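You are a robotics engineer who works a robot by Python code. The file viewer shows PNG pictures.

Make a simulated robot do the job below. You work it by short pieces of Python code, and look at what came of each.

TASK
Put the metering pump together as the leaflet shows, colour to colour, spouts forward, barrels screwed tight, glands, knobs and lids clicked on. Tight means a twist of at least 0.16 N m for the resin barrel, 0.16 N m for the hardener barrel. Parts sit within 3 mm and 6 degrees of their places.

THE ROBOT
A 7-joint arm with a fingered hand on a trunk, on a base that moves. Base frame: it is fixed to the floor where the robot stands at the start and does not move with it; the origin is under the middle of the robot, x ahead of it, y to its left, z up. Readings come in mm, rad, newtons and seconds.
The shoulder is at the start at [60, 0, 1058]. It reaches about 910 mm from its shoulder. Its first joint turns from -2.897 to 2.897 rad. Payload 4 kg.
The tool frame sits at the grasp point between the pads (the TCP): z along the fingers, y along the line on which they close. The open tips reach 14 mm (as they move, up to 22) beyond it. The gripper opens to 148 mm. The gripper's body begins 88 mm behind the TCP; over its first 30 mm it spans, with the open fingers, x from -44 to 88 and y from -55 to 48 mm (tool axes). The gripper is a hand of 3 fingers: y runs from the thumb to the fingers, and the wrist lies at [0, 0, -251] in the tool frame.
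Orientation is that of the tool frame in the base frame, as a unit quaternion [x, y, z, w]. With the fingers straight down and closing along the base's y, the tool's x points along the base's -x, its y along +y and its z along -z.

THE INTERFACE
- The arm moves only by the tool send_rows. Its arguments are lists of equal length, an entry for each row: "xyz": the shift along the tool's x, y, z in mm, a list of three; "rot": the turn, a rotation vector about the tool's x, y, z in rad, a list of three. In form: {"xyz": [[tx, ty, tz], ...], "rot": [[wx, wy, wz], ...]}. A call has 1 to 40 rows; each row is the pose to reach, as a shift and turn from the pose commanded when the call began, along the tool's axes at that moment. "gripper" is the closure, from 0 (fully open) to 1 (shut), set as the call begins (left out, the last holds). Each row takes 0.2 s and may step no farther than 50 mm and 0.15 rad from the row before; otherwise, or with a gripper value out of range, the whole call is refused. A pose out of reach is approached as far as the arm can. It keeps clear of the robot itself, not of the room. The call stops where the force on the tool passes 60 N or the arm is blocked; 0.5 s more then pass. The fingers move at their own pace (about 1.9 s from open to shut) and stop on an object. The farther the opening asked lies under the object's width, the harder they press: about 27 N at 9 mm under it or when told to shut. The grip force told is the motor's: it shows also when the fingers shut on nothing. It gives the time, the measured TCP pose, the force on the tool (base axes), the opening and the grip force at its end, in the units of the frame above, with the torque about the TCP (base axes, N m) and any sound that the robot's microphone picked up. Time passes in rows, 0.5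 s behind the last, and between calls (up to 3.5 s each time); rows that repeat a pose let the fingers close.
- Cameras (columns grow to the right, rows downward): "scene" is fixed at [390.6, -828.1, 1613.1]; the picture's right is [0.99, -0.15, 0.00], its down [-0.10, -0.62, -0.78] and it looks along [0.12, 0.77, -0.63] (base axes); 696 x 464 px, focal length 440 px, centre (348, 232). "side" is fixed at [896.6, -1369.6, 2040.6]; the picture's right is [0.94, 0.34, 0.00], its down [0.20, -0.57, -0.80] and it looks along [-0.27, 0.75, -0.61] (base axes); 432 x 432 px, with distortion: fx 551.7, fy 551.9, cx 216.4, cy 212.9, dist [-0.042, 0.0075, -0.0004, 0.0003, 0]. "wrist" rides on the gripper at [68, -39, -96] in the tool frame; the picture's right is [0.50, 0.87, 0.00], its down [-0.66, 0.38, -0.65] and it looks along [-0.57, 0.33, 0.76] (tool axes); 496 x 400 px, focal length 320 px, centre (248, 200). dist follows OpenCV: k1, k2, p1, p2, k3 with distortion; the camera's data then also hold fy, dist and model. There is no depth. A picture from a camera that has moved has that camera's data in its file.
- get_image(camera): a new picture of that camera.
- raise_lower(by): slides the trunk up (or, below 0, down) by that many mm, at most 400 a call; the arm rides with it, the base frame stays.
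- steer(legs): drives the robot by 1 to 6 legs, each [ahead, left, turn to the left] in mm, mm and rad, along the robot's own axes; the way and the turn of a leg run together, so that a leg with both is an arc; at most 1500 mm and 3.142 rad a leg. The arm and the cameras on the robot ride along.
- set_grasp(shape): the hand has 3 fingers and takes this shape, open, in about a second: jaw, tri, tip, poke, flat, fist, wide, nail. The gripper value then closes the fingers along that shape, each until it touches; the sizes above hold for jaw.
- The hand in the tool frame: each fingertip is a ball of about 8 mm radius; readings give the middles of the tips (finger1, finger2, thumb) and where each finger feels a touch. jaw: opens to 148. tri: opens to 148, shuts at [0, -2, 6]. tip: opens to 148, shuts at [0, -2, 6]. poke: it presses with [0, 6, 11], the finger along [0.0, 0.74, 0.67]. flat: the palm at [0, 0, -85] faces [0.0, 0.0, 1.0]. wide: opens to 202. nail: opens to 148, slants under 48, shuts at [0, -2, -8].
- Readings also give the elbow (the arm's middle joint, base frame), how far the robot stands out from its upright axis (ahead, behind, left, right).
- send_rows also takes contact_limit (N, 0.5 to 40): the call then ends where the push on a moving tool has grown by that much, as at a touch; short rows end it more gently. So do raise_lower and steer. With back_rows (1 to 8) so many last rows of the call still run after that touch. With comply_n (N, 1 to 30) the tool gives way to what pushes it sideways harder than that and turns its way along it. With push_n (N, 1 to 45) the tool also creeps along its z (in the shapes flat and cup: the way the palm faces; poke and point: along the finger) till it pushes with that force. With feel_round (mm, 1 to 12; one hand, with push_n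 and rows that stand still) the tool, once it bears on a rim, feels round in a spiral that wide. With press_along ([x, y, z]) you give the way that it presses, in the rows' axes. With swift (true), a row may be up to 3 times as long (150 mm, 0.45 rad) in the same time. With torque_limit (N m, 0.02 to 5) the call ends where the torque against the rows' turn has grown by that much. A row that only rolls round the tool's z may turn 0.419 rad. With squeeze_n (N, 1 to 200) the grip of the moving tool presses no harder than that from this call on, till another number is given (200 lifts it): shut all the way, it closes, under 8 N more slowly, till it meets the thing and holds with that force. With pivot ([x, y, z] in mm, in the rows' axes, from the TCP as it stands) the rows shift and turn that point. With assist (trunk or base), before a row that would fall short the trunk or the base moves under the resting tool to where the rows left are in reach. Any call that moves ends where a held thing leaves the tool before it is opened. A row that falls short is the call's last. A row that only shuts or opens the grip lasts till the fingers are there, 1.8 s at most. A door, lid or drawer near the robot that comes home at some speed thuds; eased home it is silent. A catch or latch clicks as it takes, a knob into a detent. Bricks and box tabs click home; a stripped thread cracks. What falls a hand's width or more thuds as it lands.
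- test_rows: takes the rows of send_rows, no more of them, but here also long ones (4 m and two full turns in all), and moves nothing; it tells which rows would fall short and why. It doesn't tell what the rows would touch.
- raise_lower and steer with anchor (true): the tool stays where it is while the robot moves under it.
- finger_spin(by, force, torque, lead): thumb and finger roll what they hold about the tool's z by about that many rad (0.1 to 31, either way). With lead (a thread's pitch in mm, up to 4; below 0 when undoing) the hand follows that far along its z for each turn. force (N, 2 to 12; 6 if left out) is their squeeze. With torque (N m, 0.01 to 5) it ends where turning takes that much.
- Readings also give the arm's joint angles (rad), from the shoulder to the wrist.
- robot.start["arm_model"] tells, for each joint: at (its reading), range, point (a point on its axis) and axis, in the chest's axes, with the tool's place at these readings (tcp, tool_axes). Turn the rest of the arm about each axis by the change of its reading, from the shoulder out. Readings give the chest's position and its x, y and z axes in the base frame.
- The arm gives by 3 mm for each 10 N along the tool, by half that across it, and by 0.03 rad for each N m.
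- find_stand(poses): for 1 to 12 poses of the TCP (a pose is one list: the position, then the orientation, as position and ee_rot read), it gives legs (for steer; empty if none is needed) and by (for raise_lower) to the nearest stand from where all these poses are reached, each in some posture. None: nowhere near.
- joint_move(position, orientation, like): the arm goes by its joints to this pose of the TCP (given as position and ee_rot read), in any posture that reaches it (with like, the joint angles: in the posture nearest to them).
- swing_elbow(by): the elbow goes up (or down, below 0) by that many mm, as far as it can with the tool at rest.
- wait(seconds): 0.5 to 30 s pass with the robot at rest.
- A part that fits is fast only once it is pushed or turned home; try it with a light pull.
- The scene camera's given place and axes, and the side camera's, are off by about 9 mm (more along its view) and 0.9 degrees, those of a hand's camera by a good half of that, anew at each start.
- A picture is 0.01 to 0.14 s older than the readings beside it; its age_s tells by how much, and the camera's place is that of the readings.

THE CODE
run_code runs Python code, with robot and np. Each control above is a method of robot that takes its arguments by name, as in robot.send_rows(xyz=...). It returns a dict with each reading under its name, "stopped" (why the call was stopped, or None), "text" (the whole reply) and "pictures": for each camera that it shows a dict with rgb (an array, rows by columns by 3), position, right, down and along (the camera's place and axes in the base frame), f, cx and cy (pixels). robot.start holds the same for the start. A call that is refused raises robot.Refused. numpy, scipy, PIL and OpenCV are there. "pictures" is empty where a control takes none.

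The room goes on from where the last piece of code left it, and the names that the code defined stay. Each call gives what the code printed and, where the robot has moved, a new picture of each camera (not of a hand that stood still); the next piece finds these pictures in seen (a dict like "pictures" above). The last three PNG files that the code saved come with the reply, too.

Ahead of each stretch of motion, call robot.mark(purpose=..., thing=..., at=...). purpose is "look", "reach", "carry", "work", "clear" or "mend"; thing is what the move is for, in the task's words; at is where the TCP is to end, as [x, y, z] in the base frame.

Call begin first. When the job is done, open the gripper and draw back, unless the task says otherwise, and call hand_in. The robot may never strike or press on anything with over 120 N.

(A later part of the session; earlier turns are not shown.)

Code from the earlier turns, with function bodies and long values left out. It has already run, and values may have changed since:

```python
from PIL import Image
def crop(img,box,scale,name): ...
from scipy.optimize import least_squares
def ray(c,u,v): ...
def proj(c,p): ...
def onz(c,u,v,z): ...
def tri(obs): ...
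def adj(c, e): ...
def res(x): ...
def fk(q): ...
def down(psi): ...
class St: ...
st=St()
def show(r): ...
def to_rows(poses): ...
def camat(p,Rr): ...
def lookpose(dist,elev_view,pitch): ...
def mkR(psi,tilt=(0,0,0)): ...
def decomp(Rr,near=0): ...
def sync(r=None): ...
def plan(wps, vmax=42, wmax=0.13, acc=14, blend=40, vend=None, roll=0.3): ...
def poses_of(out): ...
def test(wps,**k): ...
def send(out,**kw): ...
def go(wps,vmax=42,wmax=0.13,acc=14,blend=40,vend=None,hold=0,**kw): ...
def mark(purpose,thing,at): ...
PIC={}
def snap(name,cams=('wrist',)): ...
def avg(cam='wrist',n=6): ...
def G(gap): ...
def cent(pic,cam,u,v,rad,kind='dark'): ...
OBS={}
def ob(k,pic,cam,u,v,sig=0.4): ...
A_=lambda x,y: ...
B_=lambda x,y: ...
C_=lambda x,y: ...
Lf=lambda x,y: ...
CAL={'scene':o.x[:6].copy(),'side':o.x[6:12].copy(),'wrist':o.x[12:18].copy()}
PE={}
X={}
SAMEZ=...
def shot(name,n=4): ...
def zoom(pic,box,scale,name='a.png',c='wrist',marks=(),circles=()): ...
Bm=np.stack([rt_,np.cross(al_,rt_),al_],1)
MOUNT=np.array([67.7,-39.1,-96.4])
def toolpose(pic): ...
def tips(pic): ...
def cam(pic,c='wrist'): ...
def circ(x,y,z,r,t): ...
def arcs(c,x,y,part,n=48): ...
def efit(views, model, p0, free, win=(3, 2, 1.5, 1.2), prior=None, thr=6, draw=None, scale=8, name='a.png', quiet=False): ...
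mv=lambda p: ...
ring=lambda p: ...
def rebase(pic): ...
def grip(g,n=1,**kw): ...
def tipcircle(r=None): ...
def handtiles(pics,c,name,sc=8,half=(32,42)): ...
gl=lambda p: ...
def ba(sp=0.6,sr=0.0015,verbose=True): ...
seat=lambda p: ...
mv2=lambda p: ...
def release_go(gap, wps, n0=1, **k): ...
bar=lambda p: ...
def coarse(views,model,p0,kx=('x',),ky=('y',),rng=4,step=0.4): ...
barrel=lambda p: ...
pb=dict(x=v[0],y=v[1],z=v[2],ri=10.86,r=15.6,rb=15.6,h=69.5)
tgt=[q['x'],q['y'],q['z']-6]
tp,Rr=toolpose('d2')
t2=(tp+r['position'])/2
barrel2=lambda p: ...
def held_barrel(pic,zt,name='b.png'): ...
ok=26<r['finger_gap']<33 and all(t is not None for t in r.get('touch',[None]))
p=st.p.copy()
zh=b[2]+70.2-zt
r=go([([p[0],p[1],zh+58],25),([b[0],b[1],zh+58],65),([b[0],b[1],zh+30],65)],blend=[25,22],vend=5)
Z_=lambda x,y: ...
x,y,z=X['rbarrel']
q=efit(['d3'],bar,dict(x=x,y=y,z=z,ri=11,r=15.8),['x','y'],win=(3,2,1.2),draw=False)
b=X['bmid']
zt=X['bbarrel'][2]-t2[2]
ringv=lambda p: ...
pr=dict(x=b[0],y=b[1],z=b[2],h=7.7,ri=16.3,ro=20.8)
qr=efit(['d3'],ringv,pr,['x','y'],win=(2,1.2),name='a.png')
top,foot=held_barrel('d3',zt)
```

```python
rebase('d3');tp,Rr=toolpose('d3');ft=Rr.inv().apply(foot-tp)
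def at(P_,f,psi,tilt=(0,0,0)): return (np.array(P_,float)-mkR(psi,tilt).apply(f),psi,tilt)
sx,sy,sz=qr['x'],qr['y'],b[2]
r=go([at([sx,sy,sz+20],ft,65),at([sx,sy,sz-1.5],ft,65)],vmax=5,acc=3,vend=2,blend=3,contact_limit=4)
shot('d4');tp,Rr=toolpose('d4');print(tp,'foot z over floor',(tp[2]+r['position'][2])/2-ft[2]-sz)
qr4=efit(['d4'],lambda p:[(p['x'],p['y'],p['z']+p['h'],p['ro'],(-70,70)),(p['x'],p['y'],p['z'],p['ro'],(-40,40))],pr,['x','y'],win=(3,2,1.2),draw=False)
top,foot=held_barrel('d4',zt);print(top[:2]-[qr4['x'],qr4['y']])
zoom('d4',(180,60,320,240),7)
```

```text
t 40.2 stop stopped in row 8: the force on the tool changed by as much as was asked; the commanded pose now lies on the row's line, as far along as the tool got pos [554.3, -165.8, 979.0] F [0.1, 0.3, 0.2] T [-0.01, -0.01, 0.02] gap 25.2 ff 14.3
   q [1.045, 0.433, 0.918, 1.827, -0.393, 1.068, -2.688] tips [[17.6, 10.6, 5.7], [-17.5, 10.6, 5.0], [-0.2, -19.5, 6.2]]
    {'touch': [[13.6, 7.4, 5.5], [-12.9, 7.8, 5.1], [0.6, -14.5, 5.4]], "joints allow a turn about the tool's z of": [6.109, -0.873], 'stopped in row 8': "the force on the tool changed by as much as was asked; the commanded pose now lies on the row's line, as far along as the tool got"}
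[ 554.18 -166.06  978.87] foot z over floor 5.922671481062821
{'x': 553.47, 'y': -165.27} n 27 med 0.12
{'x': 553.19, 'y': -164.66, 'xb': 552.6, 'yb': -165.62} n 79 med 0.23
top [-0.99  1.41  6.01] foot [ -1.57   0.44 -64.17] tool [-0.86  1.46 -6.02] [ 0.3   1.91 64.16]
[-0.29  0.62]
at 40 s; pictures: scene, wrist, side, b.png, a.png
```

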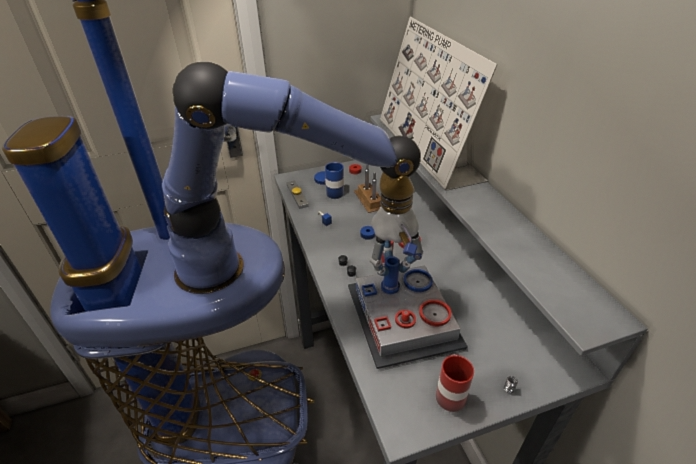

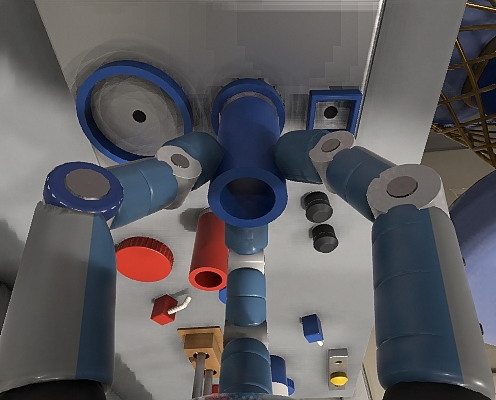

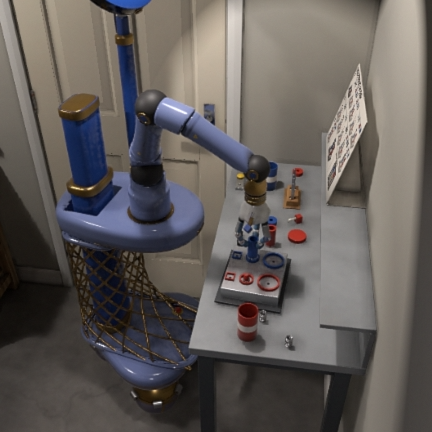

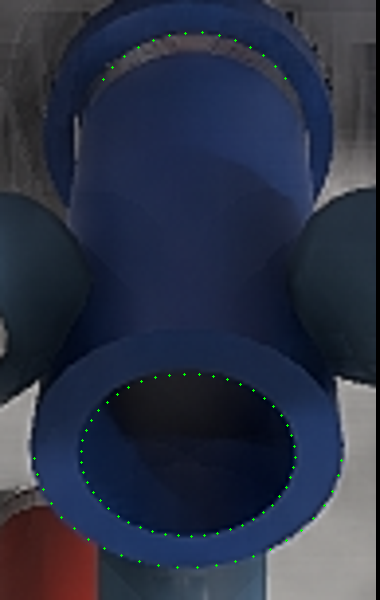

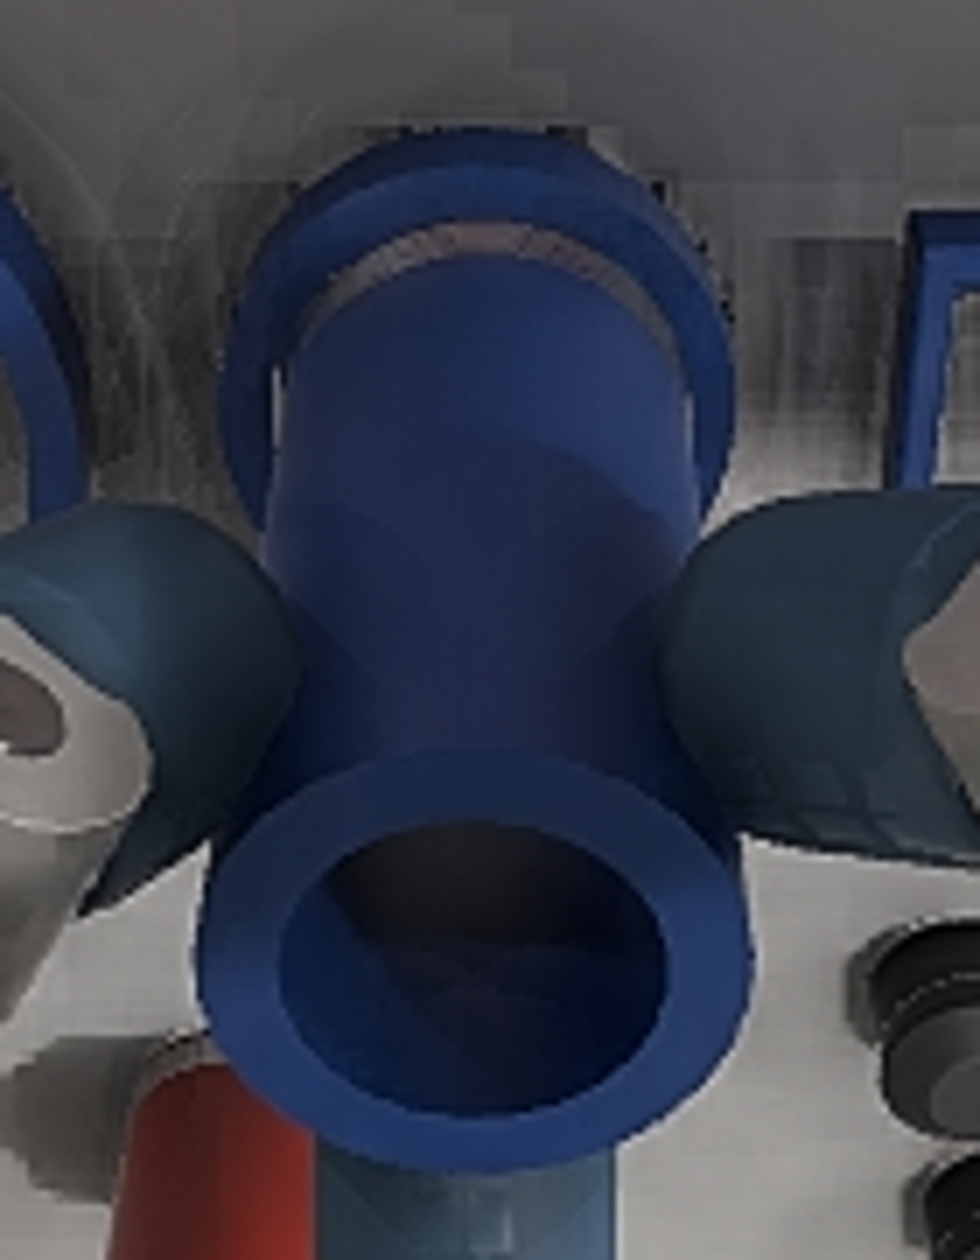

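```python
sync();p=st.p.copy();d=np.array([qr4['x']-foot[0],qr4['y']-foot[1],0]);print(d)
o_=np.array([np.r_[p+d*min(1,(i+1)/2),st.psi,st.tilt] for i in range(5)])
r=send(o_,push_n=5)
shot('d5');tp,Rr=toolpose('d5');print(tp,'foot z over floor',(tp[2]+r['position'][2])/2-ft[2]-sz)
qr4=efit(['d5'],lambda p:[(p['x'],p['y'],p['z']+p['h'],p['ro'],(-70,70)),(p['x'],p['y'],p['z'],p['ro'],(-40,40))],pr,['x','y'],win=(3,2,1.2),draw=False)
top,foot=held_barrel('d5',zt);print(top[:2]-[qr4['x'],qr4['y']])
zoom('d5',(180,60,320,240),7)
```

```text
[0.87 0.35 0.  ]
t 41.4 stop None pos [554.3, -164.7, 978.7] F [0.5, 0.1, 4.0] T [-0.03, -0.01, 0.02] gap 25.2 ff 14.0
   q [1.038, 0.436, 0.915, 1.826, -0.394, 1.07, -2.677] tips [[17.6, 10.6, 5.7], [-17.7, 9.7, 5.9], [-0.2, -19.5, 6.2]]
    {'mean force': [0.21, -0.18, 3.32], 'touch': [[14.1, 8.1, 6.8], [-13.5, 7.6, 4.7], [0.0, -15.5, 6.3]], "joints allow a turn about the tool's z of": [6.109, -0.873]}
[ 554.63 -162.9   977.5 ] foot z over floor 5.087540876794151
{'x': 553.74, 'y': -163.6} n 29 med 0.08
{'x': 553.8, 'y': -161.24, 'xb': 552.45, 'yb': -160.82} n 87 med 0.22
top [-0.83  1.65  6.01] foot [ -2.18   2.08 -64.17] tool [-1.12  1.44 -6.02] [-1.25  3.   64.15]
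[0.06 2.35]
at 41 s; pictures: scene, wrist, side, b.png, a.png
```

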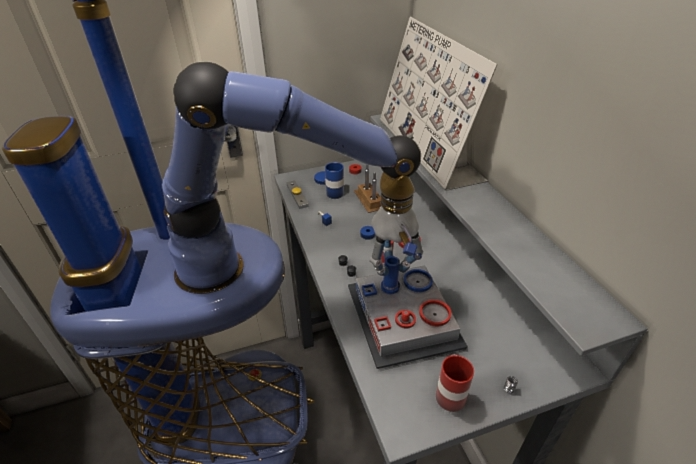

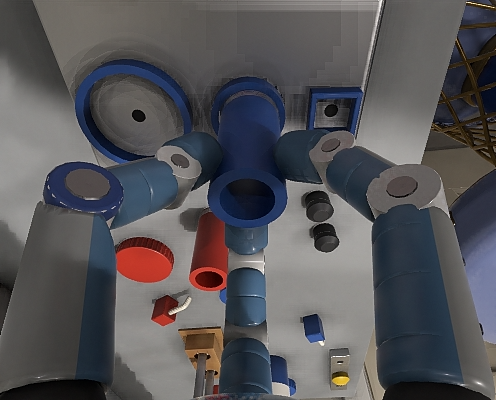

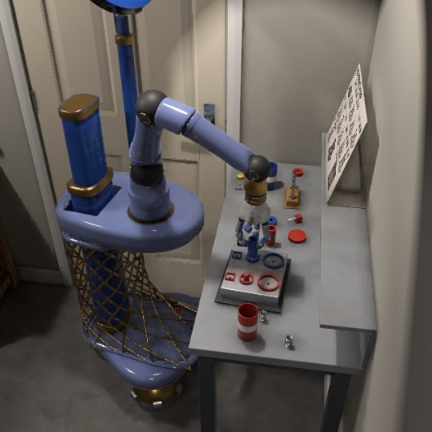

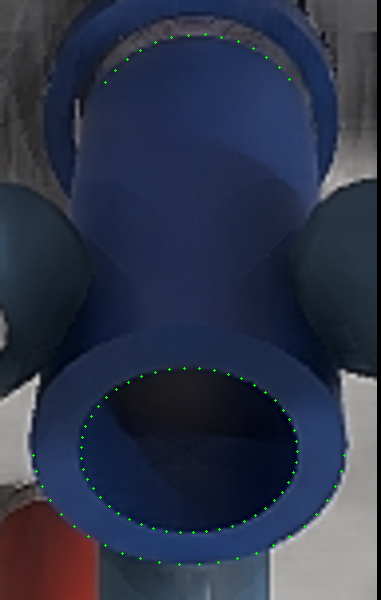

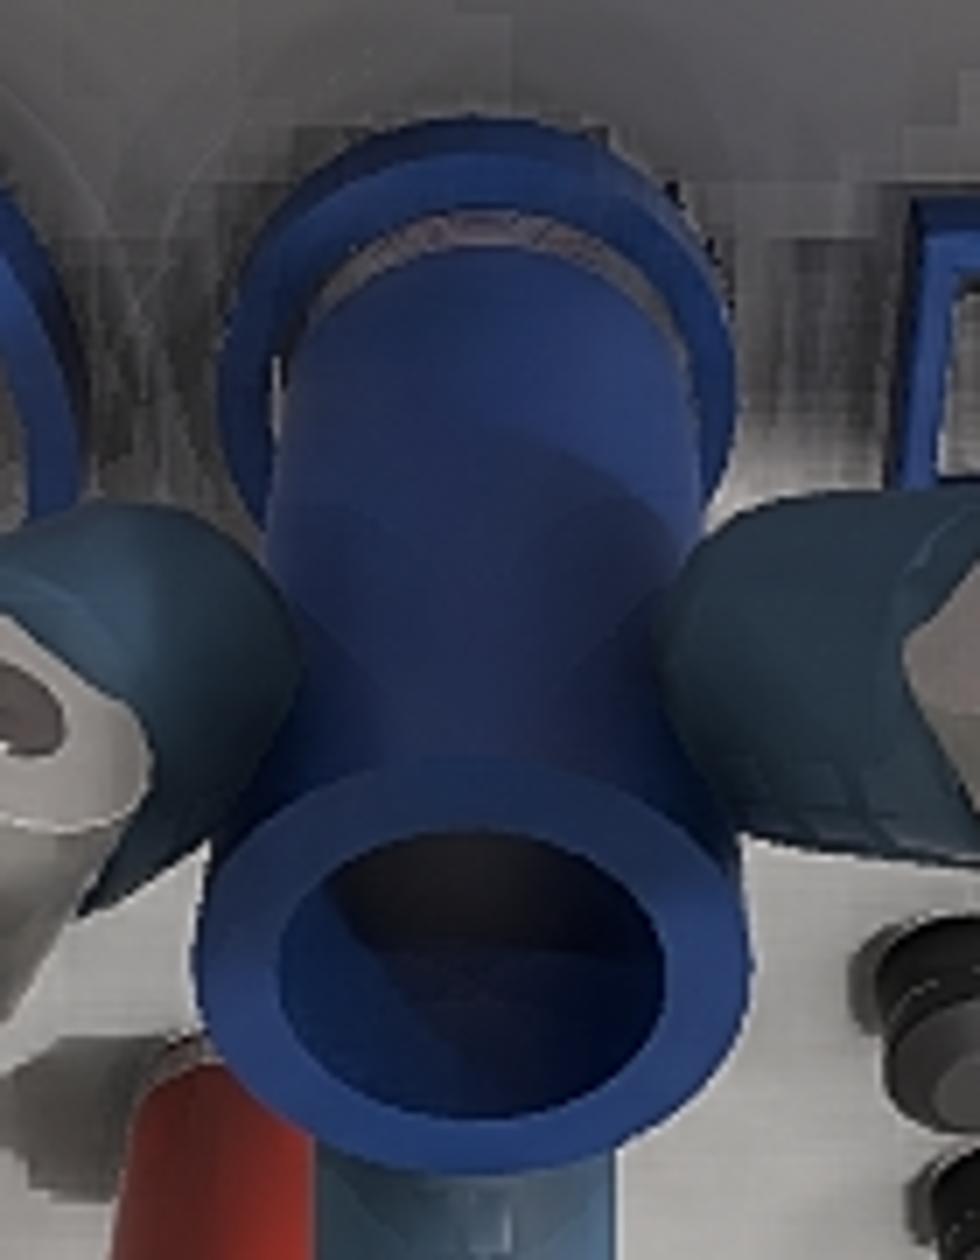

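```python
DOTS=('bsq','bmid','bbig','rsq','rmid','rbig')
def dotfit(pic,k):
    x,y,z=X[k];m=lambda p:[(p['x'],p['y'],p['z'],p['r'],'all')]
    q=coarse([pic],m,dict(x=x,y=y,z=z,r=3.9),rng=2.5,step=.5);q=efit([pic],m,q,['x','y','r'],win=(1.5,1.2),draw=False,quiet=True)
    return proj(cam(pic),[q['x'],q['y'],z]),q
def localize(pic,obs,verbose=True):
    # refine this picture's pose from known points
    def res(e):
        c=adj(adj(PIC[pic]['wrist'],e),CAL['wrist']);c0=adj(PIC[pic]['wrist'],e)
        B=np.stack([c0['right'],c0['down'],c0['along']],1)@Bm.T;tp=c0['position']-B@MOUNT
        return np.r_[np.ravel([(proj(c,X[k])-uv)/0.2 for k,uv in obs.items()]),e/np.array([.7]*3+[.0018]*3),(tp-PIC[pic]['r']['position'])/.8]
    o=least_squares(res,np.zeros(6),x_scale=[1,1,1,.002,.002,.002]);PE[pic]=o.x
    if verbose: print(pic,'PE',o.x*[1,1,1,1e3,1e3,1e3],'res',(o.fun[:2*len(obs)]*.2),'tool',toolpose(pic)[0])
for pic in('d3','d4','d5'):
    obs={k:dotfit(pic,k)[0] for k in('bsq','bbig')};localize(pic,obs)
    print(dotfit(pic,'bbig')[1])
    top,foot=held_barrel(pic,zt)
    q=efit([pic],lambda p:barrel2(dict(p,xb=0,yb=0))[:2],dict(pb,x=top[0],y=top[1],z=top[2]),['x','y','z'],win=(1.5,1.2),draw=False)
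    qr4=efit([pic],lambda p:[(p['x'],p['y'],p['z']+p['h'],p['ro'],(-100,100)),(p['x'],p['y'],p['z'],p['ro'],(-40,40))],pr,['x','y'],win=(2,1.2),draw=False)
    print('foot over floor',top[2]-70.18-sz,q['z']-70.18-sz)
def gam(name,g=0.6):
    im=np.array(Image.open(name));Image.fromarray((255*(im/255.)**g).astype(np.uint8)).save(name)
zoom('d5',(205,70,295,145),16);gam('a.png')
zoom('d5',(375,250,410,300),20,'b.png','scene');gam('b.png')
```

```text
d3 PE [ 0.54 -0.43 -0.38 -0.03  0.44 -0.37] res [ 0.02  0.   -0.03  0.04] tool [ 553.8  -165.47 1002.52]
{'x': 617.6640725299447, 'y': -157.0899382108731, 'z': np.float64(908.8345854177434), 'r': 3.874018972521719}
{'x': 552.73, 'y': -164.51, 'xb': 552.72, 'yb': -165.12} n 83 med 0.26
top [-1.07  0.97  6.01] foot [ -1.08   0.36 -64.17] tool [-0.43  1.34 -6.02] [ 0.09  1.54 64.16]
{'x': 552.81, 'y': -166.25, 'z': 1010.29} n 75 med 0.13
{'x': 554.24, 'y': -164.96} n 36 med 0.16
foot over floor 29.496636894819744 31.255922129473106
d4 PE [-0.65  0.25 -0.22 -0.17 -0.98 -0.89] res [ 0.01 -0.03 -0.06  0.04] tool [ 554.94 -165.93  979.22]
{'x': 617.6452114517664, 'y': -157.08899264323713, 'z': np.float64(908.8345854177434), 'r': 3.901810455415511}
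{'x': 553.95, 'y': -164.53, 'xb': 553.44, 'yb': -165.48} n 78 med 0.23
top [-1.    1.4   6.01] foot [ -1.5    0.45 -64.17] tool [-0.86  1.46 -6.02] [ 0.32  1.91 64.16]
{'x': 554.27, 'y': -166.42, 'z': 987.14} n 73 med 0.13
{'x': 554.23, 'y': -164.99} n 36 med 0.14
foot over floor 6.200499611714463 8.109914148309485
d5 PE [-0.29 -0.42 -1.79  0.98 -0.5  -1.51] res [ 0.09 -0.09 -0.13  0.07] tool [ 555.12 -164.44  978.51]
{'x': 617.6025181675005, 'y': -157.11275691991696, 'z': np.float64(908.8345854177434), 'r': 3.8736451820466864}
{'x': 554.29, 'y': -162.79, 'xb': 553.01, 'yb': -162.44} n 87 med 0.22
top [-0.83  1.65  6.01] foot [ -2.11   2.01 -64.17] tool [-1.11  1.43 -6.03] [-1.23  3.01 64.15]
{'x': 554.43, 'y': -163.72, 'z': 985.56} n 74 med 0.21
{'x': 554.33, 'y': -164.89} n 37 med 0.15
foot over floor 5.493139522911974 6.5274500980020775
at 41 s; pictures: a.png, b.png
```

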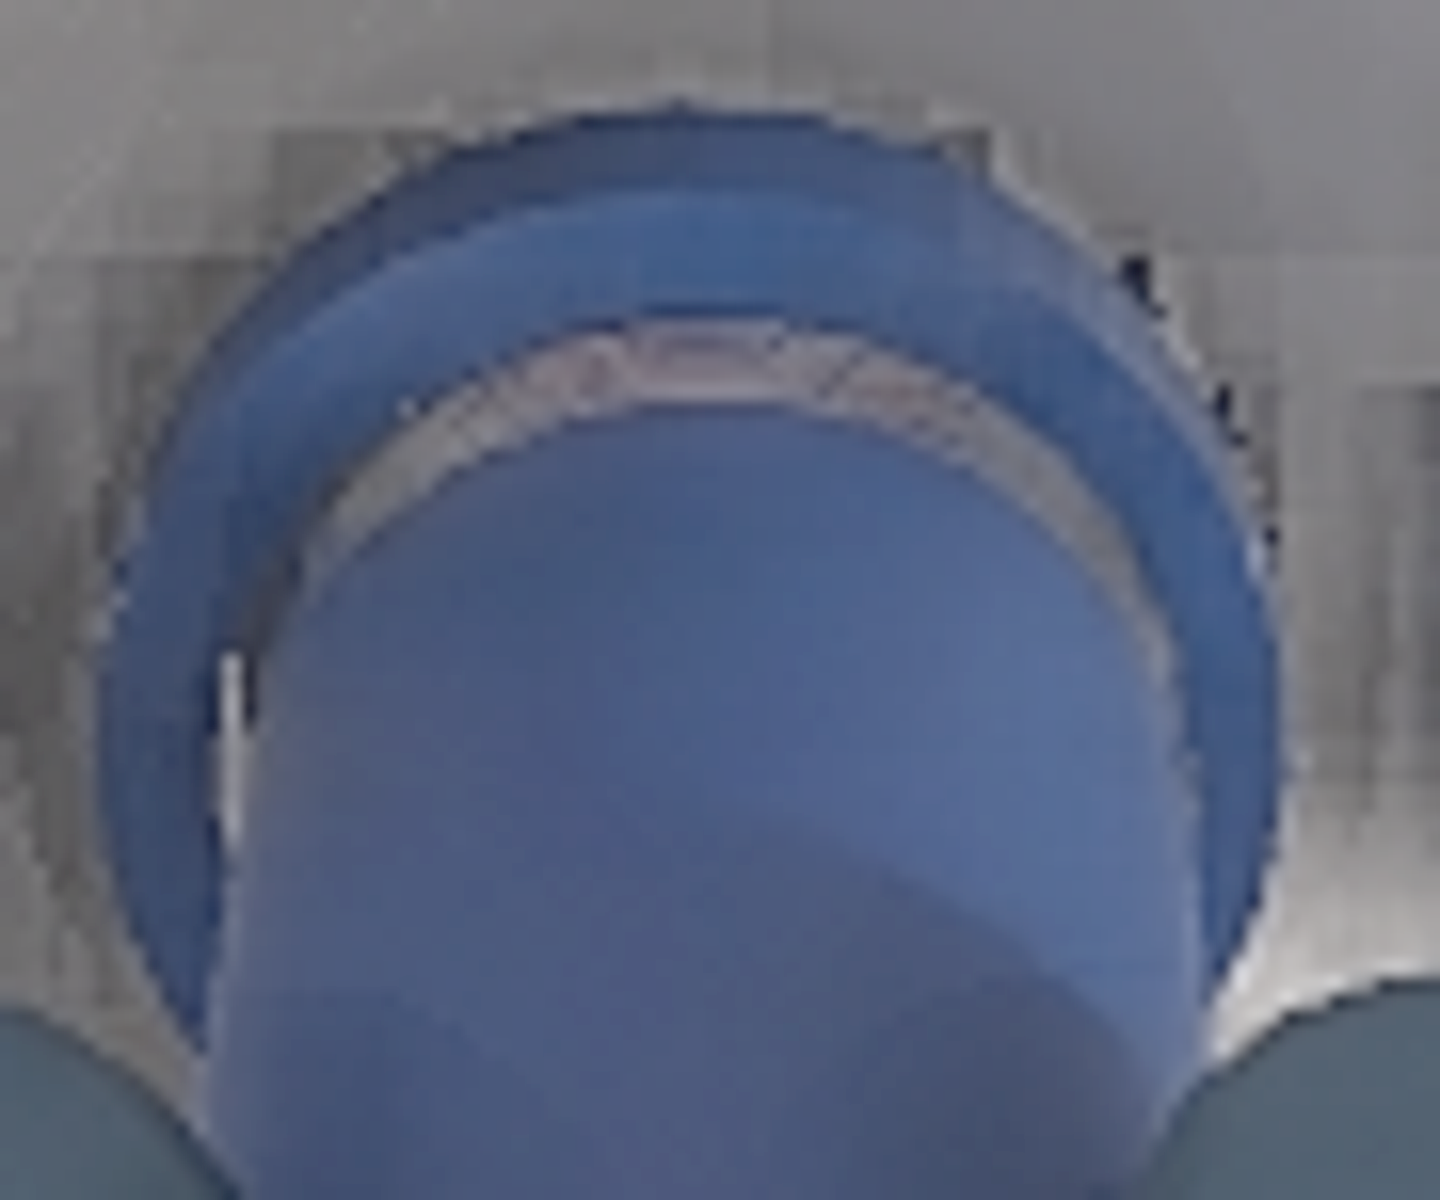

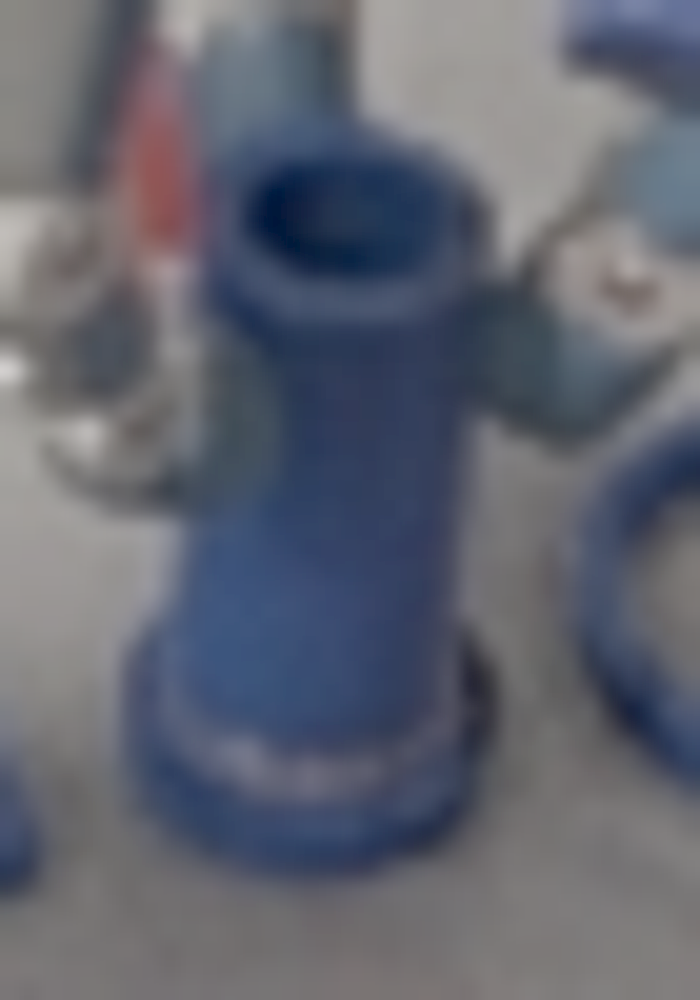

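```python
zoom('d5',(205,70,295,145),16,circles=[(554.33,-164.89,sz+7.7,16.3),(554.33,-164.89,sz+7.7,20.8)]);gam('a.png')
x,y,z=X['rbarrel']
bfull=lambda p:[(p['x'],p['y'],p['z'],p['ri'],'all'),(p['x'],p['y'],p['z'],p['r'],'all'),(p['x'],p['y'],p['z']-p['h'],p['rb'],(-60,60),('a1','s1'))]
q=efit(['a1','d3','d4','s1'],bfull,dict(x=x,y=y,z=z,ri=11,r=15.7,h=70,rb=15.7),['x','y','z','ri','r','h'],win=(2,1.2,1.2),name='b.png')
for pic in('d1','d2','d3','d4','d5'):
    tp,Rr=toolpose(pic);z0=930.1 if pic in('d1','d2') else tp[2]+7;x0,y0=(pb['x'],pb['y']) if pic=='d1' else tp[:2]
    m=lambda p:[(p['x'],p['y'],p['z'],p['ri'],'all'),(p['x'],p['y'],p['z'],p['r'],'all')]
    q2=coarse([pic],m,dict(q,x=x0,y=y0,z=z0),rng=2.4);q2=efit([pic],m,q2,['x','y','z'],win=(2,1.5,1.2,1.2),draw=False,quiet=True);print(pic,np.array([q2['x'],q2['y'],q2['z']])-tp,q2['z'])
```

```text
{'x': 573.03, 'y': -30.98, 'z': 930.54, 'ri': 10.98, 'r': 15.92, 'h': 70.13} n 392 med 0.13
d1 [  1.86  -0.01 -35.22] 929.2680145138381
d2 [-1.46 -0.1   7.53] 931.6883774258788
d3 [-1.04 -0.47  7.4 ] 1009.9198564726624
d4 [-0.71 -0.05  7.44] 986.6569566313909
d5 [-0.68  1.02  6.71] 985.2235578005781
at 41 s; pictures: a.png
```

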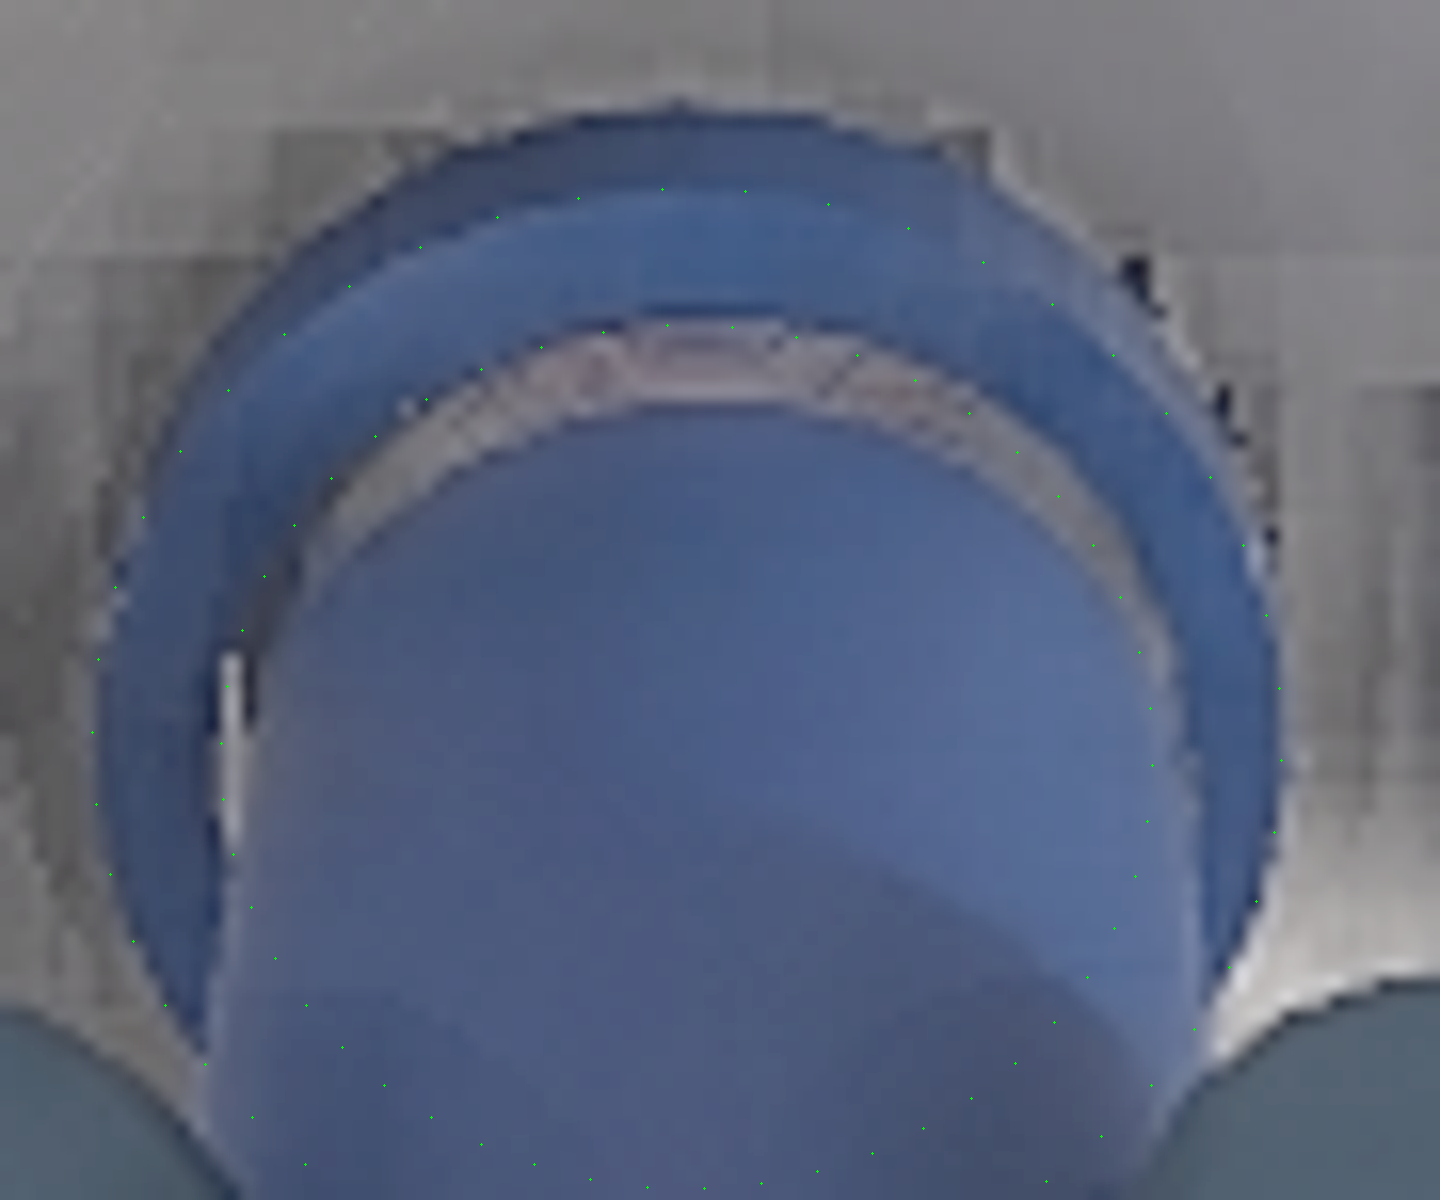

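```python
pb.update(ri=11.0,r=15.95,rb=16.0,h=70.0);zt=7.3
mark('mend','blue barrel',[555.9,-165,980])
p=st.p.copy()
r=send(np.array([np.r_[p+[0.3,0,1.8],st.psi,st.tilt],np.r_[p+[1.1,-0.2,2.3],st.psi,st.tilt]]))
shot('d6');localize('d6',{k:dotfit('d6',k)[0] for k in('bsq','bbig')})
top,foot=held_barrel('d6',zt);print('foot-centre',foot-[554.28,-164.93,sz])
zoom('d6',(205,70,295,145),12,circles=[(554.28,-164.93,sz+7.7,16.3),(554.28,-164.93,sz+7.7,20.8)]);gam('a.png')
```

```text
t 42.1 stop None pos [555.6, -163.6, 979.8] F [0.1, -0.2, -0.1] T [0.03, 0.0, 0.0] gap 25.1 ff 13.8
   q [1.037, 0.438, 0.915, 1.82, -0.394, 1.075, -2.679] tips [[17.6, 10.6, 5.7], [-17.7, 9.7, 5.9], [-0.2, -19.5, 6.2]]
    {'touch': [[13.7, 7.6, 6.1], [-13.1, 7.8, 5.7], [-0.8, -15.5, 6.3]], "joints allow a turn about the tool's z of": [6.109, -0.873]}
d6 PE [ 0.05  0.8  -0.84 -0.28 -0.06 -0.12] res [ 0.08 -0.01 -0.08  0.01] tool [ 555.85 -164.68  979.18]
{'x': 555.27, 'y': -164.77, 'xb': 554.04, 'yb': -164.19} n 90 med 0.17
top [-0.58 -0.1   7.3 ] foot [ -1.81   0.48 -62.7 ] tool [ 0.35  0.47 -7.3 ] [ 0.18  2.03 62.69]
foot-centre [-0.24  0.74  7.63]
at 42 s; pictures: scene, wrist, side, b.png, a.png
```

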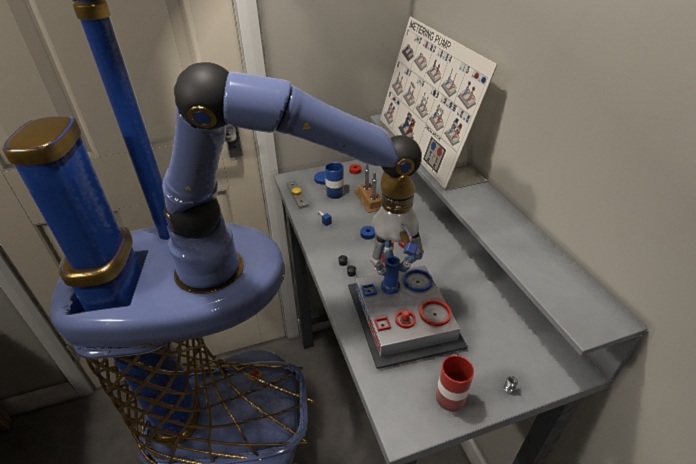

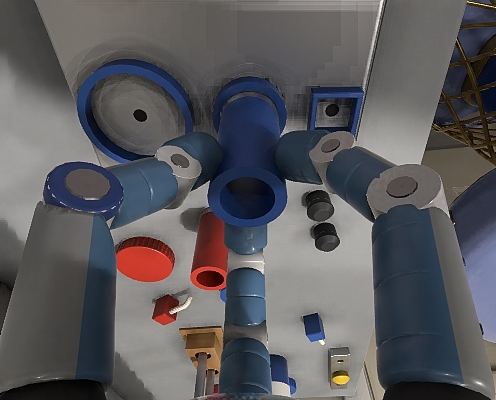

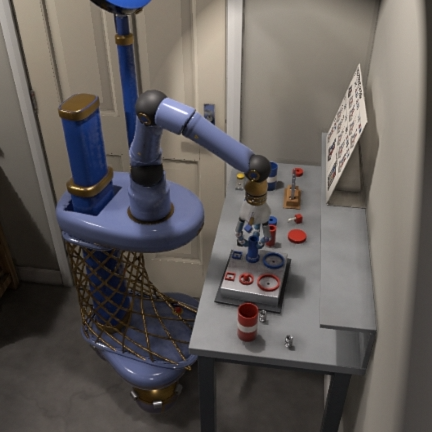

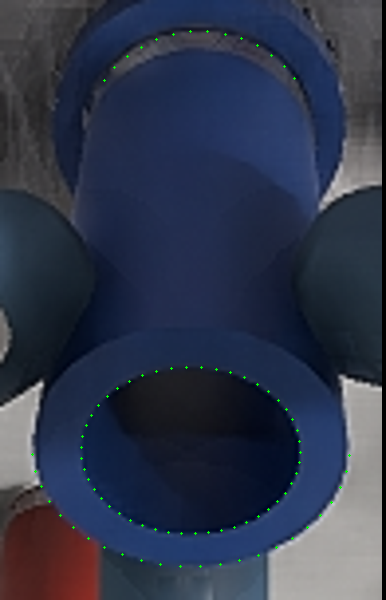

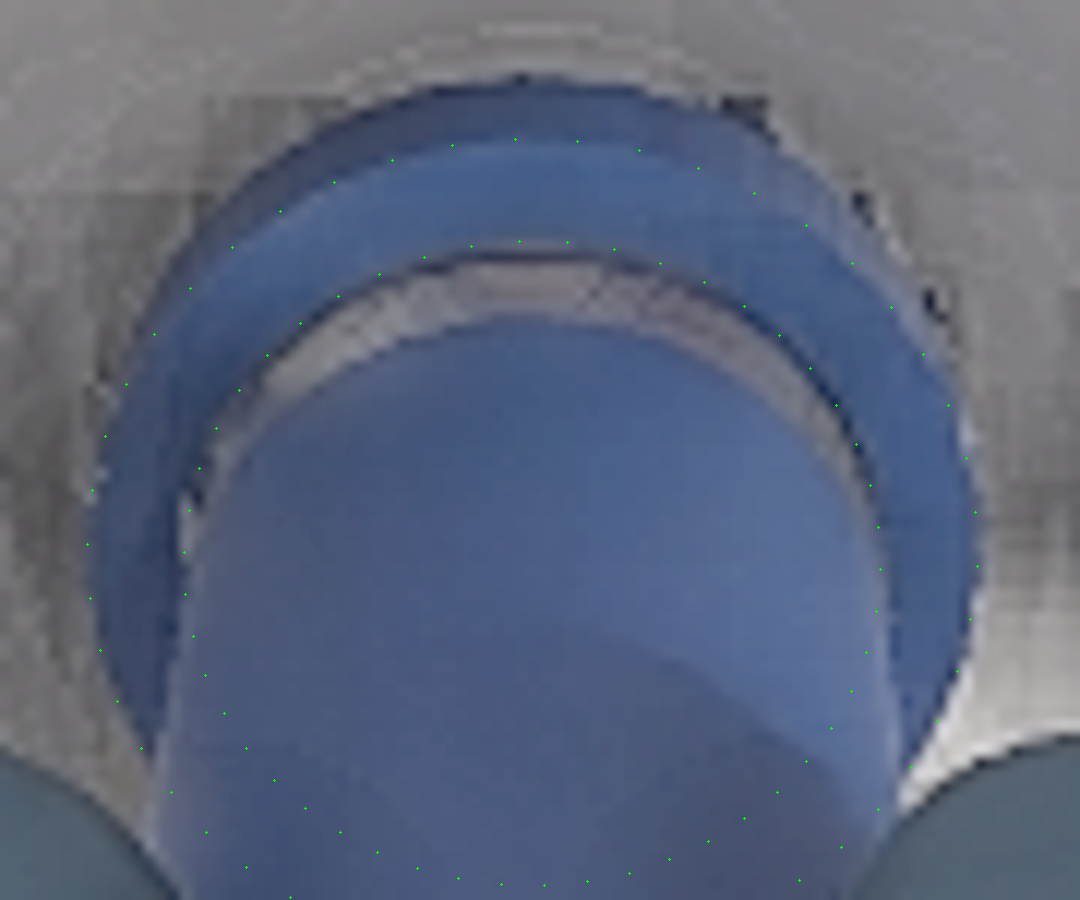

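```python
mark('work','blue barrel',[555.8,-165,972])
def still(n): return np.repeat(np.r_[st.p,st.psi,st.tilt][None],n,0)
r=send(still(6),push_n=6,feel_round=2)
print(r['text'])
shot('d7');localize('d7',{k:dotfit('d7',k)[0] for k in('bsq','bbig')})
top,foot=held_barrel('d7',zt);print('top-centre',top-[554.28,-164.93,sz+70])
zoom('d7',(205,70,295,145),12,circles=[(554.28,-164.93,sz+7.7,16.3),(554.28,-164.93,sz+7.7,20.8)]);gam('a.png')
```

```text
t 59.3 stop None pos [554.9, -165.0, 976.2] F [-0.3, 1.8, 0.2] T [0.05, -0.02, -0.03] gap 25.7 ff 13.8
   q [1.031, 0.44, 0.902, 1.829, -0.393, 1.063, -2.681] tips [[17.6, 10.6, 5.7], [-18.2, 10.8, 5.3], [-0.2, -19.6, 6.2]]
    {'mean force': [-0.48, 0.0, 3.55], 'touch': [[14.2, 7.8, 5.6], [-12.2, 8.5, 4.8], [0.1, -14.1, 6.2]], "joints allow a turn about the tool's z of": [6.109, -0.873], 'the tool went since the first touch': [-0.1, -0.3, -0.3]}
time_s: 59.3
position: [554.9, -165.0, 976.2]
ee_rot: [-0.535, 0.845, -0.001, 0.0]
ft_force: [-0.3, 1.8, 0.2]
mean force: [-0.48, 0.0, 3.55]
torque: [0.05, -0.02, -0.03]
finger_gap: 25.7
finger_force: 13.8
shape: jaw
fingertips: [[17.6, 10.6, 5.7], [-18.2, 10.8, 5.3], [-0.2, -19.6, 6.2]]
touch: [[14.2, 7.8, 5.6], [-12.2, 8.5, 4.8], [0.1, -14.1, 6.2]]
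joint angles: [1.031, 0.44, 0.902, 1.829, -0.393, 1.063, -2.681]
elbow: [256.2, -158.1, 1350.8]
joints allow a turn about the tool's z of: [6.109, -0.873]
the tool went since the first touch: [-0.1, -0.3, -0.3]
trunk travel left (down, up): [-493.0, 97.0]
robot x, y, heading: [82.6, -33.1, -0.003]
stands out: [530.0, 334.0, 320.0, 294.0]
chest position: [86.5, -30.9, 1057.5]
chest axes: [[1.0, 0.0, 0.0], [0.0, 1.0, -0.0001], [0.0, 0.0001, 1.0]]
d7 PE [ 0.03 -0.37  0.51  0.33  0.34 -1.7 ] res [-0.08 -0.12  0.06  0.08] tool [ 555.53 -165.21  975.74]
{'x': 554.18, 'y': -164.66, 'xb': 554.81, 'yb': -163.7} n 88 med 0.2
top [-1.35  0.56  7.3 ] foot [ -0.72   1.52 -62.7 ] tool [ 0.08  1.44 -7.3 ] [-1.18  1.46 62.69]
top-centre [-0.1   0.27  4.19]
at 59 s; pictures: scene, wrist, side, b.png, a.png
```

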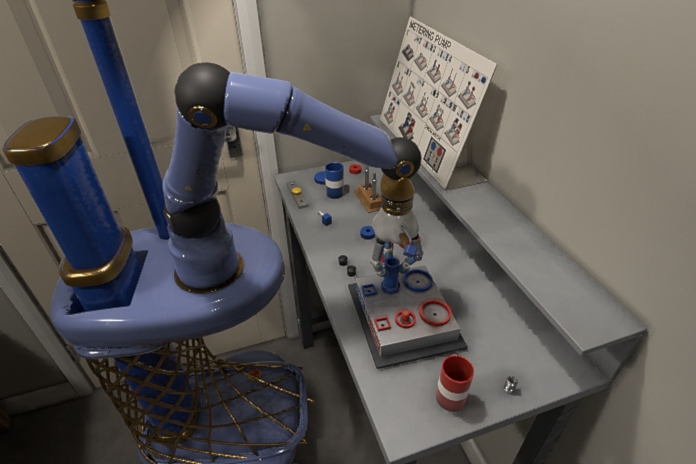

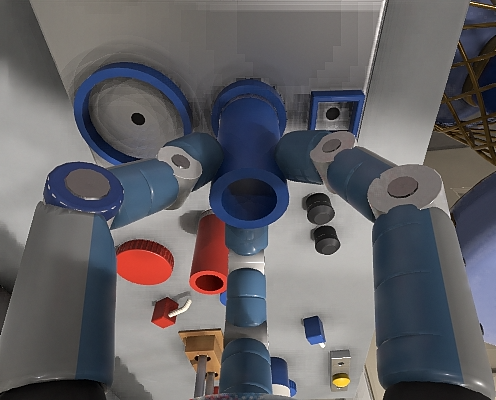

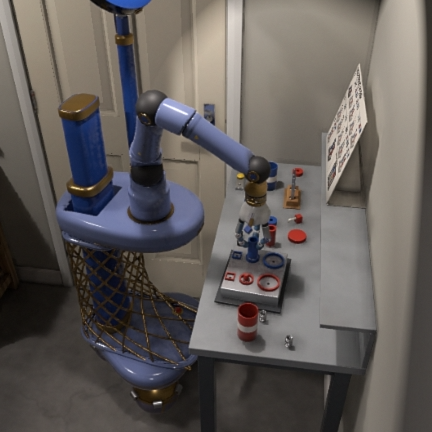

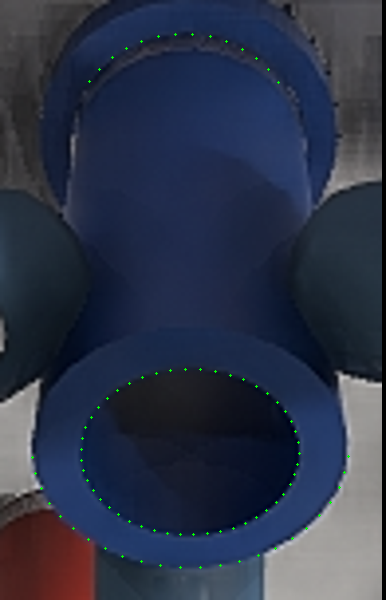

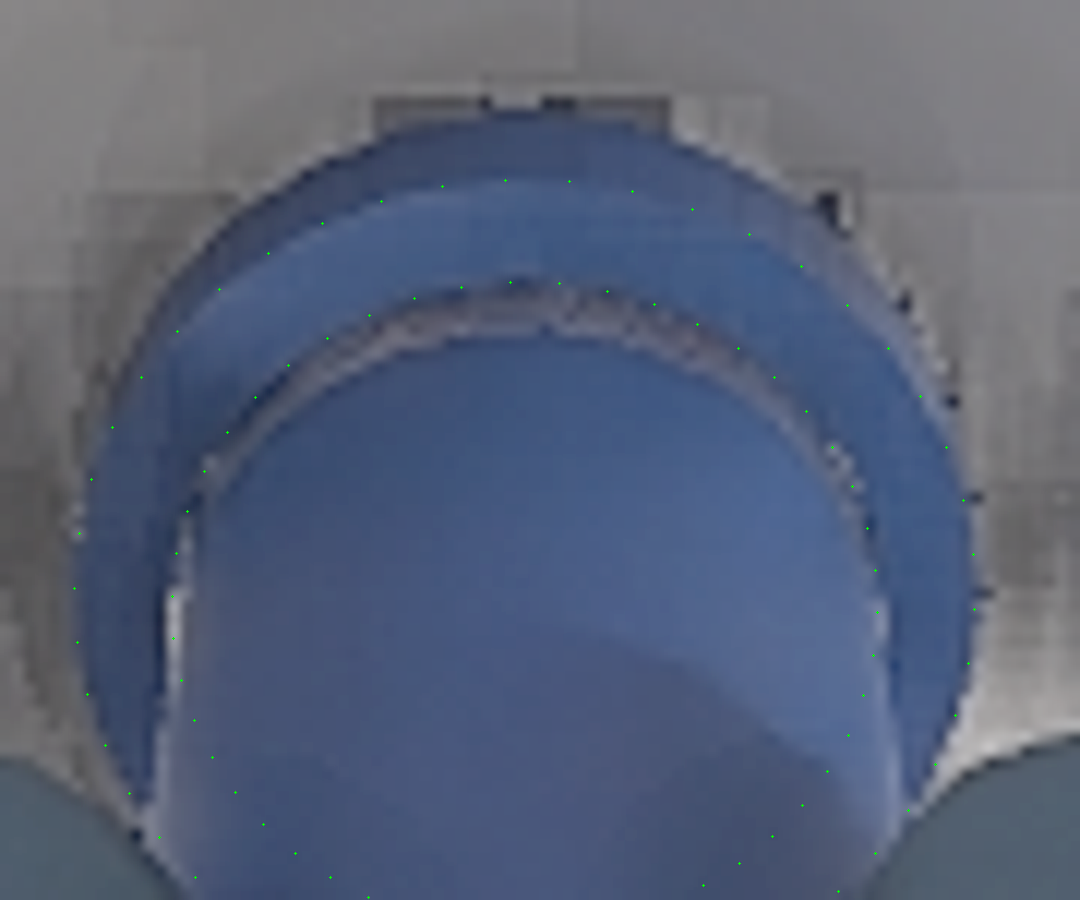

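```python
def turn(deg,f,step=0.2,ramp=True,**kw):
    # clockwise about the held axis f (tool frame)
    ax=st.p+st.R.apply([f[0],f[1],0]);tot=np.radians(abs(deg));v=[]
    while sum(v)<tot: v.append(min(step,step*(len(v)+1)/3) if ramp else step)
    a=np.cumsum(v)*abs(deg)/sum(v)*np.sign(deg)
    out=[np.r_[ax-mkR(st.psi-x,st.tilt).apply([f[0],f[1],0]),st.psi-x,st.tilt] for x in a]
    psi0=st.psi;r=send(np.array(out),**kw)
    return r
mark('work','blue barrel',[555.5,-165,972])
sync();st0=(st.psi,st.p[2])
r=turn(200,(0.1,1.3),step=0.2,push_n=3,torque_limit=0.12)
print(st0,st.psi,st.p,r['text'])
shot('d8')
```

```text
t 63.6 stop None pos [553.1, -164.2, 974.3] F [1.2, 0.0, 0.2] T [-0.02, -0.01, 0.03] gap 25.1 ff 14.2
   q [0.471, 0.305, 0.183, 1.838, -0.063, 1.002, 0.529] tips [[17.6, 10.6, 5.7], [-18.0, 11.5, 6.0], [-0.2, -19.6, 6.2]]
    {'touch': [[14.5, 8.4, 6.4], [-12.8, 7.5, 5.9], [-0.6, -13.6, 6.5]], "joints allow a turn about the tool's z of": [2.618, -4.363]}
(np.float64(64.67875415948255), np.float64(976.2)) -135.43925792867526 [ 553.1 -164.2  974.3] time_s: 63.6
position: [553.1, -164.2, 974.3]
ee_rot: [0.925, 0.379, 0.001, 0.0]
ft_force: [1.2, 0.0, 0.2]
torque: [-0.02, -0.01, 0.03]
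finger_gap: 25.1
finger_force: 14.2
shape: jaw
fingertips: [[17.6, 10.6, 5.7], [-18.0, 11.5, 6.0], [-0.2, -19.6, 6.2]]
touch: [[14.5, 8.4, 6.4], [-12.8, 7.5, 5.9], [-0.6, -13.6, 6.5]]
joint angles: [0.471, 0.305, 0.183, 1.838, -0.063, 1.002, 0.529]
elbow: [271.3, -87.3, 1368.6]
joints allow a turn about the tool's z of: [2.618, -4.363]
trunk travel left (down, up): [-493.0, 97.0]
robot x, y, heading: [82.6, -33.1, -0.003]
stands out: [529.0, 334.0, 320.0, 294.0]
chest position: [86.5, -31.0, 1057.6]
chest axes: [[1.0, -0.0001, 0.0], [0.0001, 1.0, -0.0001], [0.0, 0.0001, 1.0]]
at 64 s; pictures: scene, wrist, side
```

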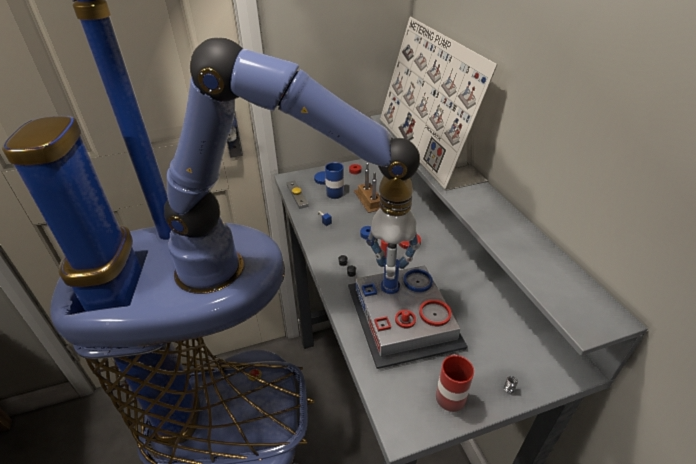

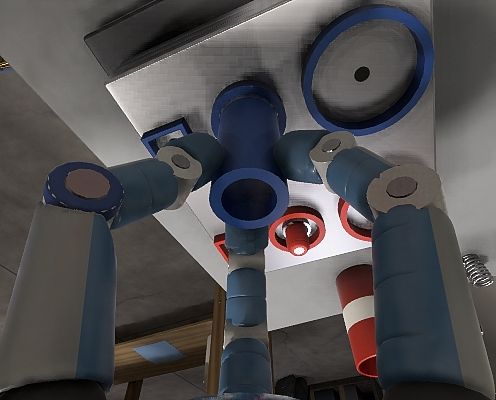

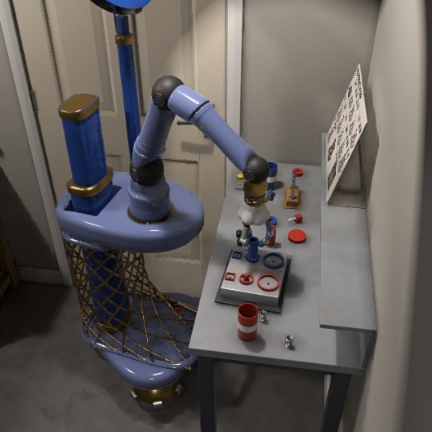

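```python
def barrel_h(pic,ks,k='bmid'):
    localize(pic,{kk:dotfit(pic,kk)[0] for kk in ks});tp,Rr=toolpose(pic)
    m=lambda p:[(p['x'],p['y'],p['z'],p['ri'],'all'),(p['x'],p['y'],p['z'],p['r'],'all')]
    q2=coarse([pic],m,dict(pb,x=tp[0],y=tp[1],z=tp[2]+zt),rng=2.4);q2=efit([pic],m,q2,['x','y','z'],win=(2,1.5,1.2,1.2),draw=False,quiet=True)
    t=np.array([q2['x'],q2['y'],q2['z']]);print(pic,'in tool',Rr.inv().apply(t-tp),'vs home',t-X[k]-[0,0,70],'by tcp',tp[2]+zt-X[k][2]-70)
barrel_h('d7',('bsq','bbig'));barrel_h('d8',('bbig',))
r=turn(135,(0.1,1.3),step=0.15,push_n=3,torque_limit=0.12)
shot('d9');print(st.psi)
```

```text
d7 PE [ 0.03 -0.37  0.51  0.33  0.34 -1.7 ] res [-0.08 -0.12  0.06  0.08] tool [ 555.53 -165.21  975.75]
d7 in tool [ 0.4   1.25 -7.74] vs home [-0.05 -0.33  4.63] by tcp 4.191382978227352
d8 PE [ 0.01 -0.61 -0.1   0.72  0.09 -0.24] res [-0.   -0.02] tool [ 553.05 -164.13  974.45]
d8 in tool [ 0.46  1.26 -7.79] vs home [-0.02 -0.04  3.39] by tcp 2.9003420959669484
t 67.6 stop None pos [553.9, -165.2, 973.6] F [-0.6, -0.4, 0.1] T [0.0, -0.04, 0.04] gap 25.2 ff 14.0
   q [0.117, 0.316, -0.239, 1.831, 0.089, 1.004, 2.754] tips [[17.6, 10.6, 5.7], [-18.6, 11.0, 5.0], [-0.2, -19.6, 6.2]]
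    {'touch': [[13.7, 8.0, 6.2], [-12.7, 8.3, 4.7], [0.0, -14.3, 6.1]], "joints allow a turn about the tool's z of": [0.349, -6.283]}
-270.32416196140827
at 68 s; pictures: scene, wrist, side
```

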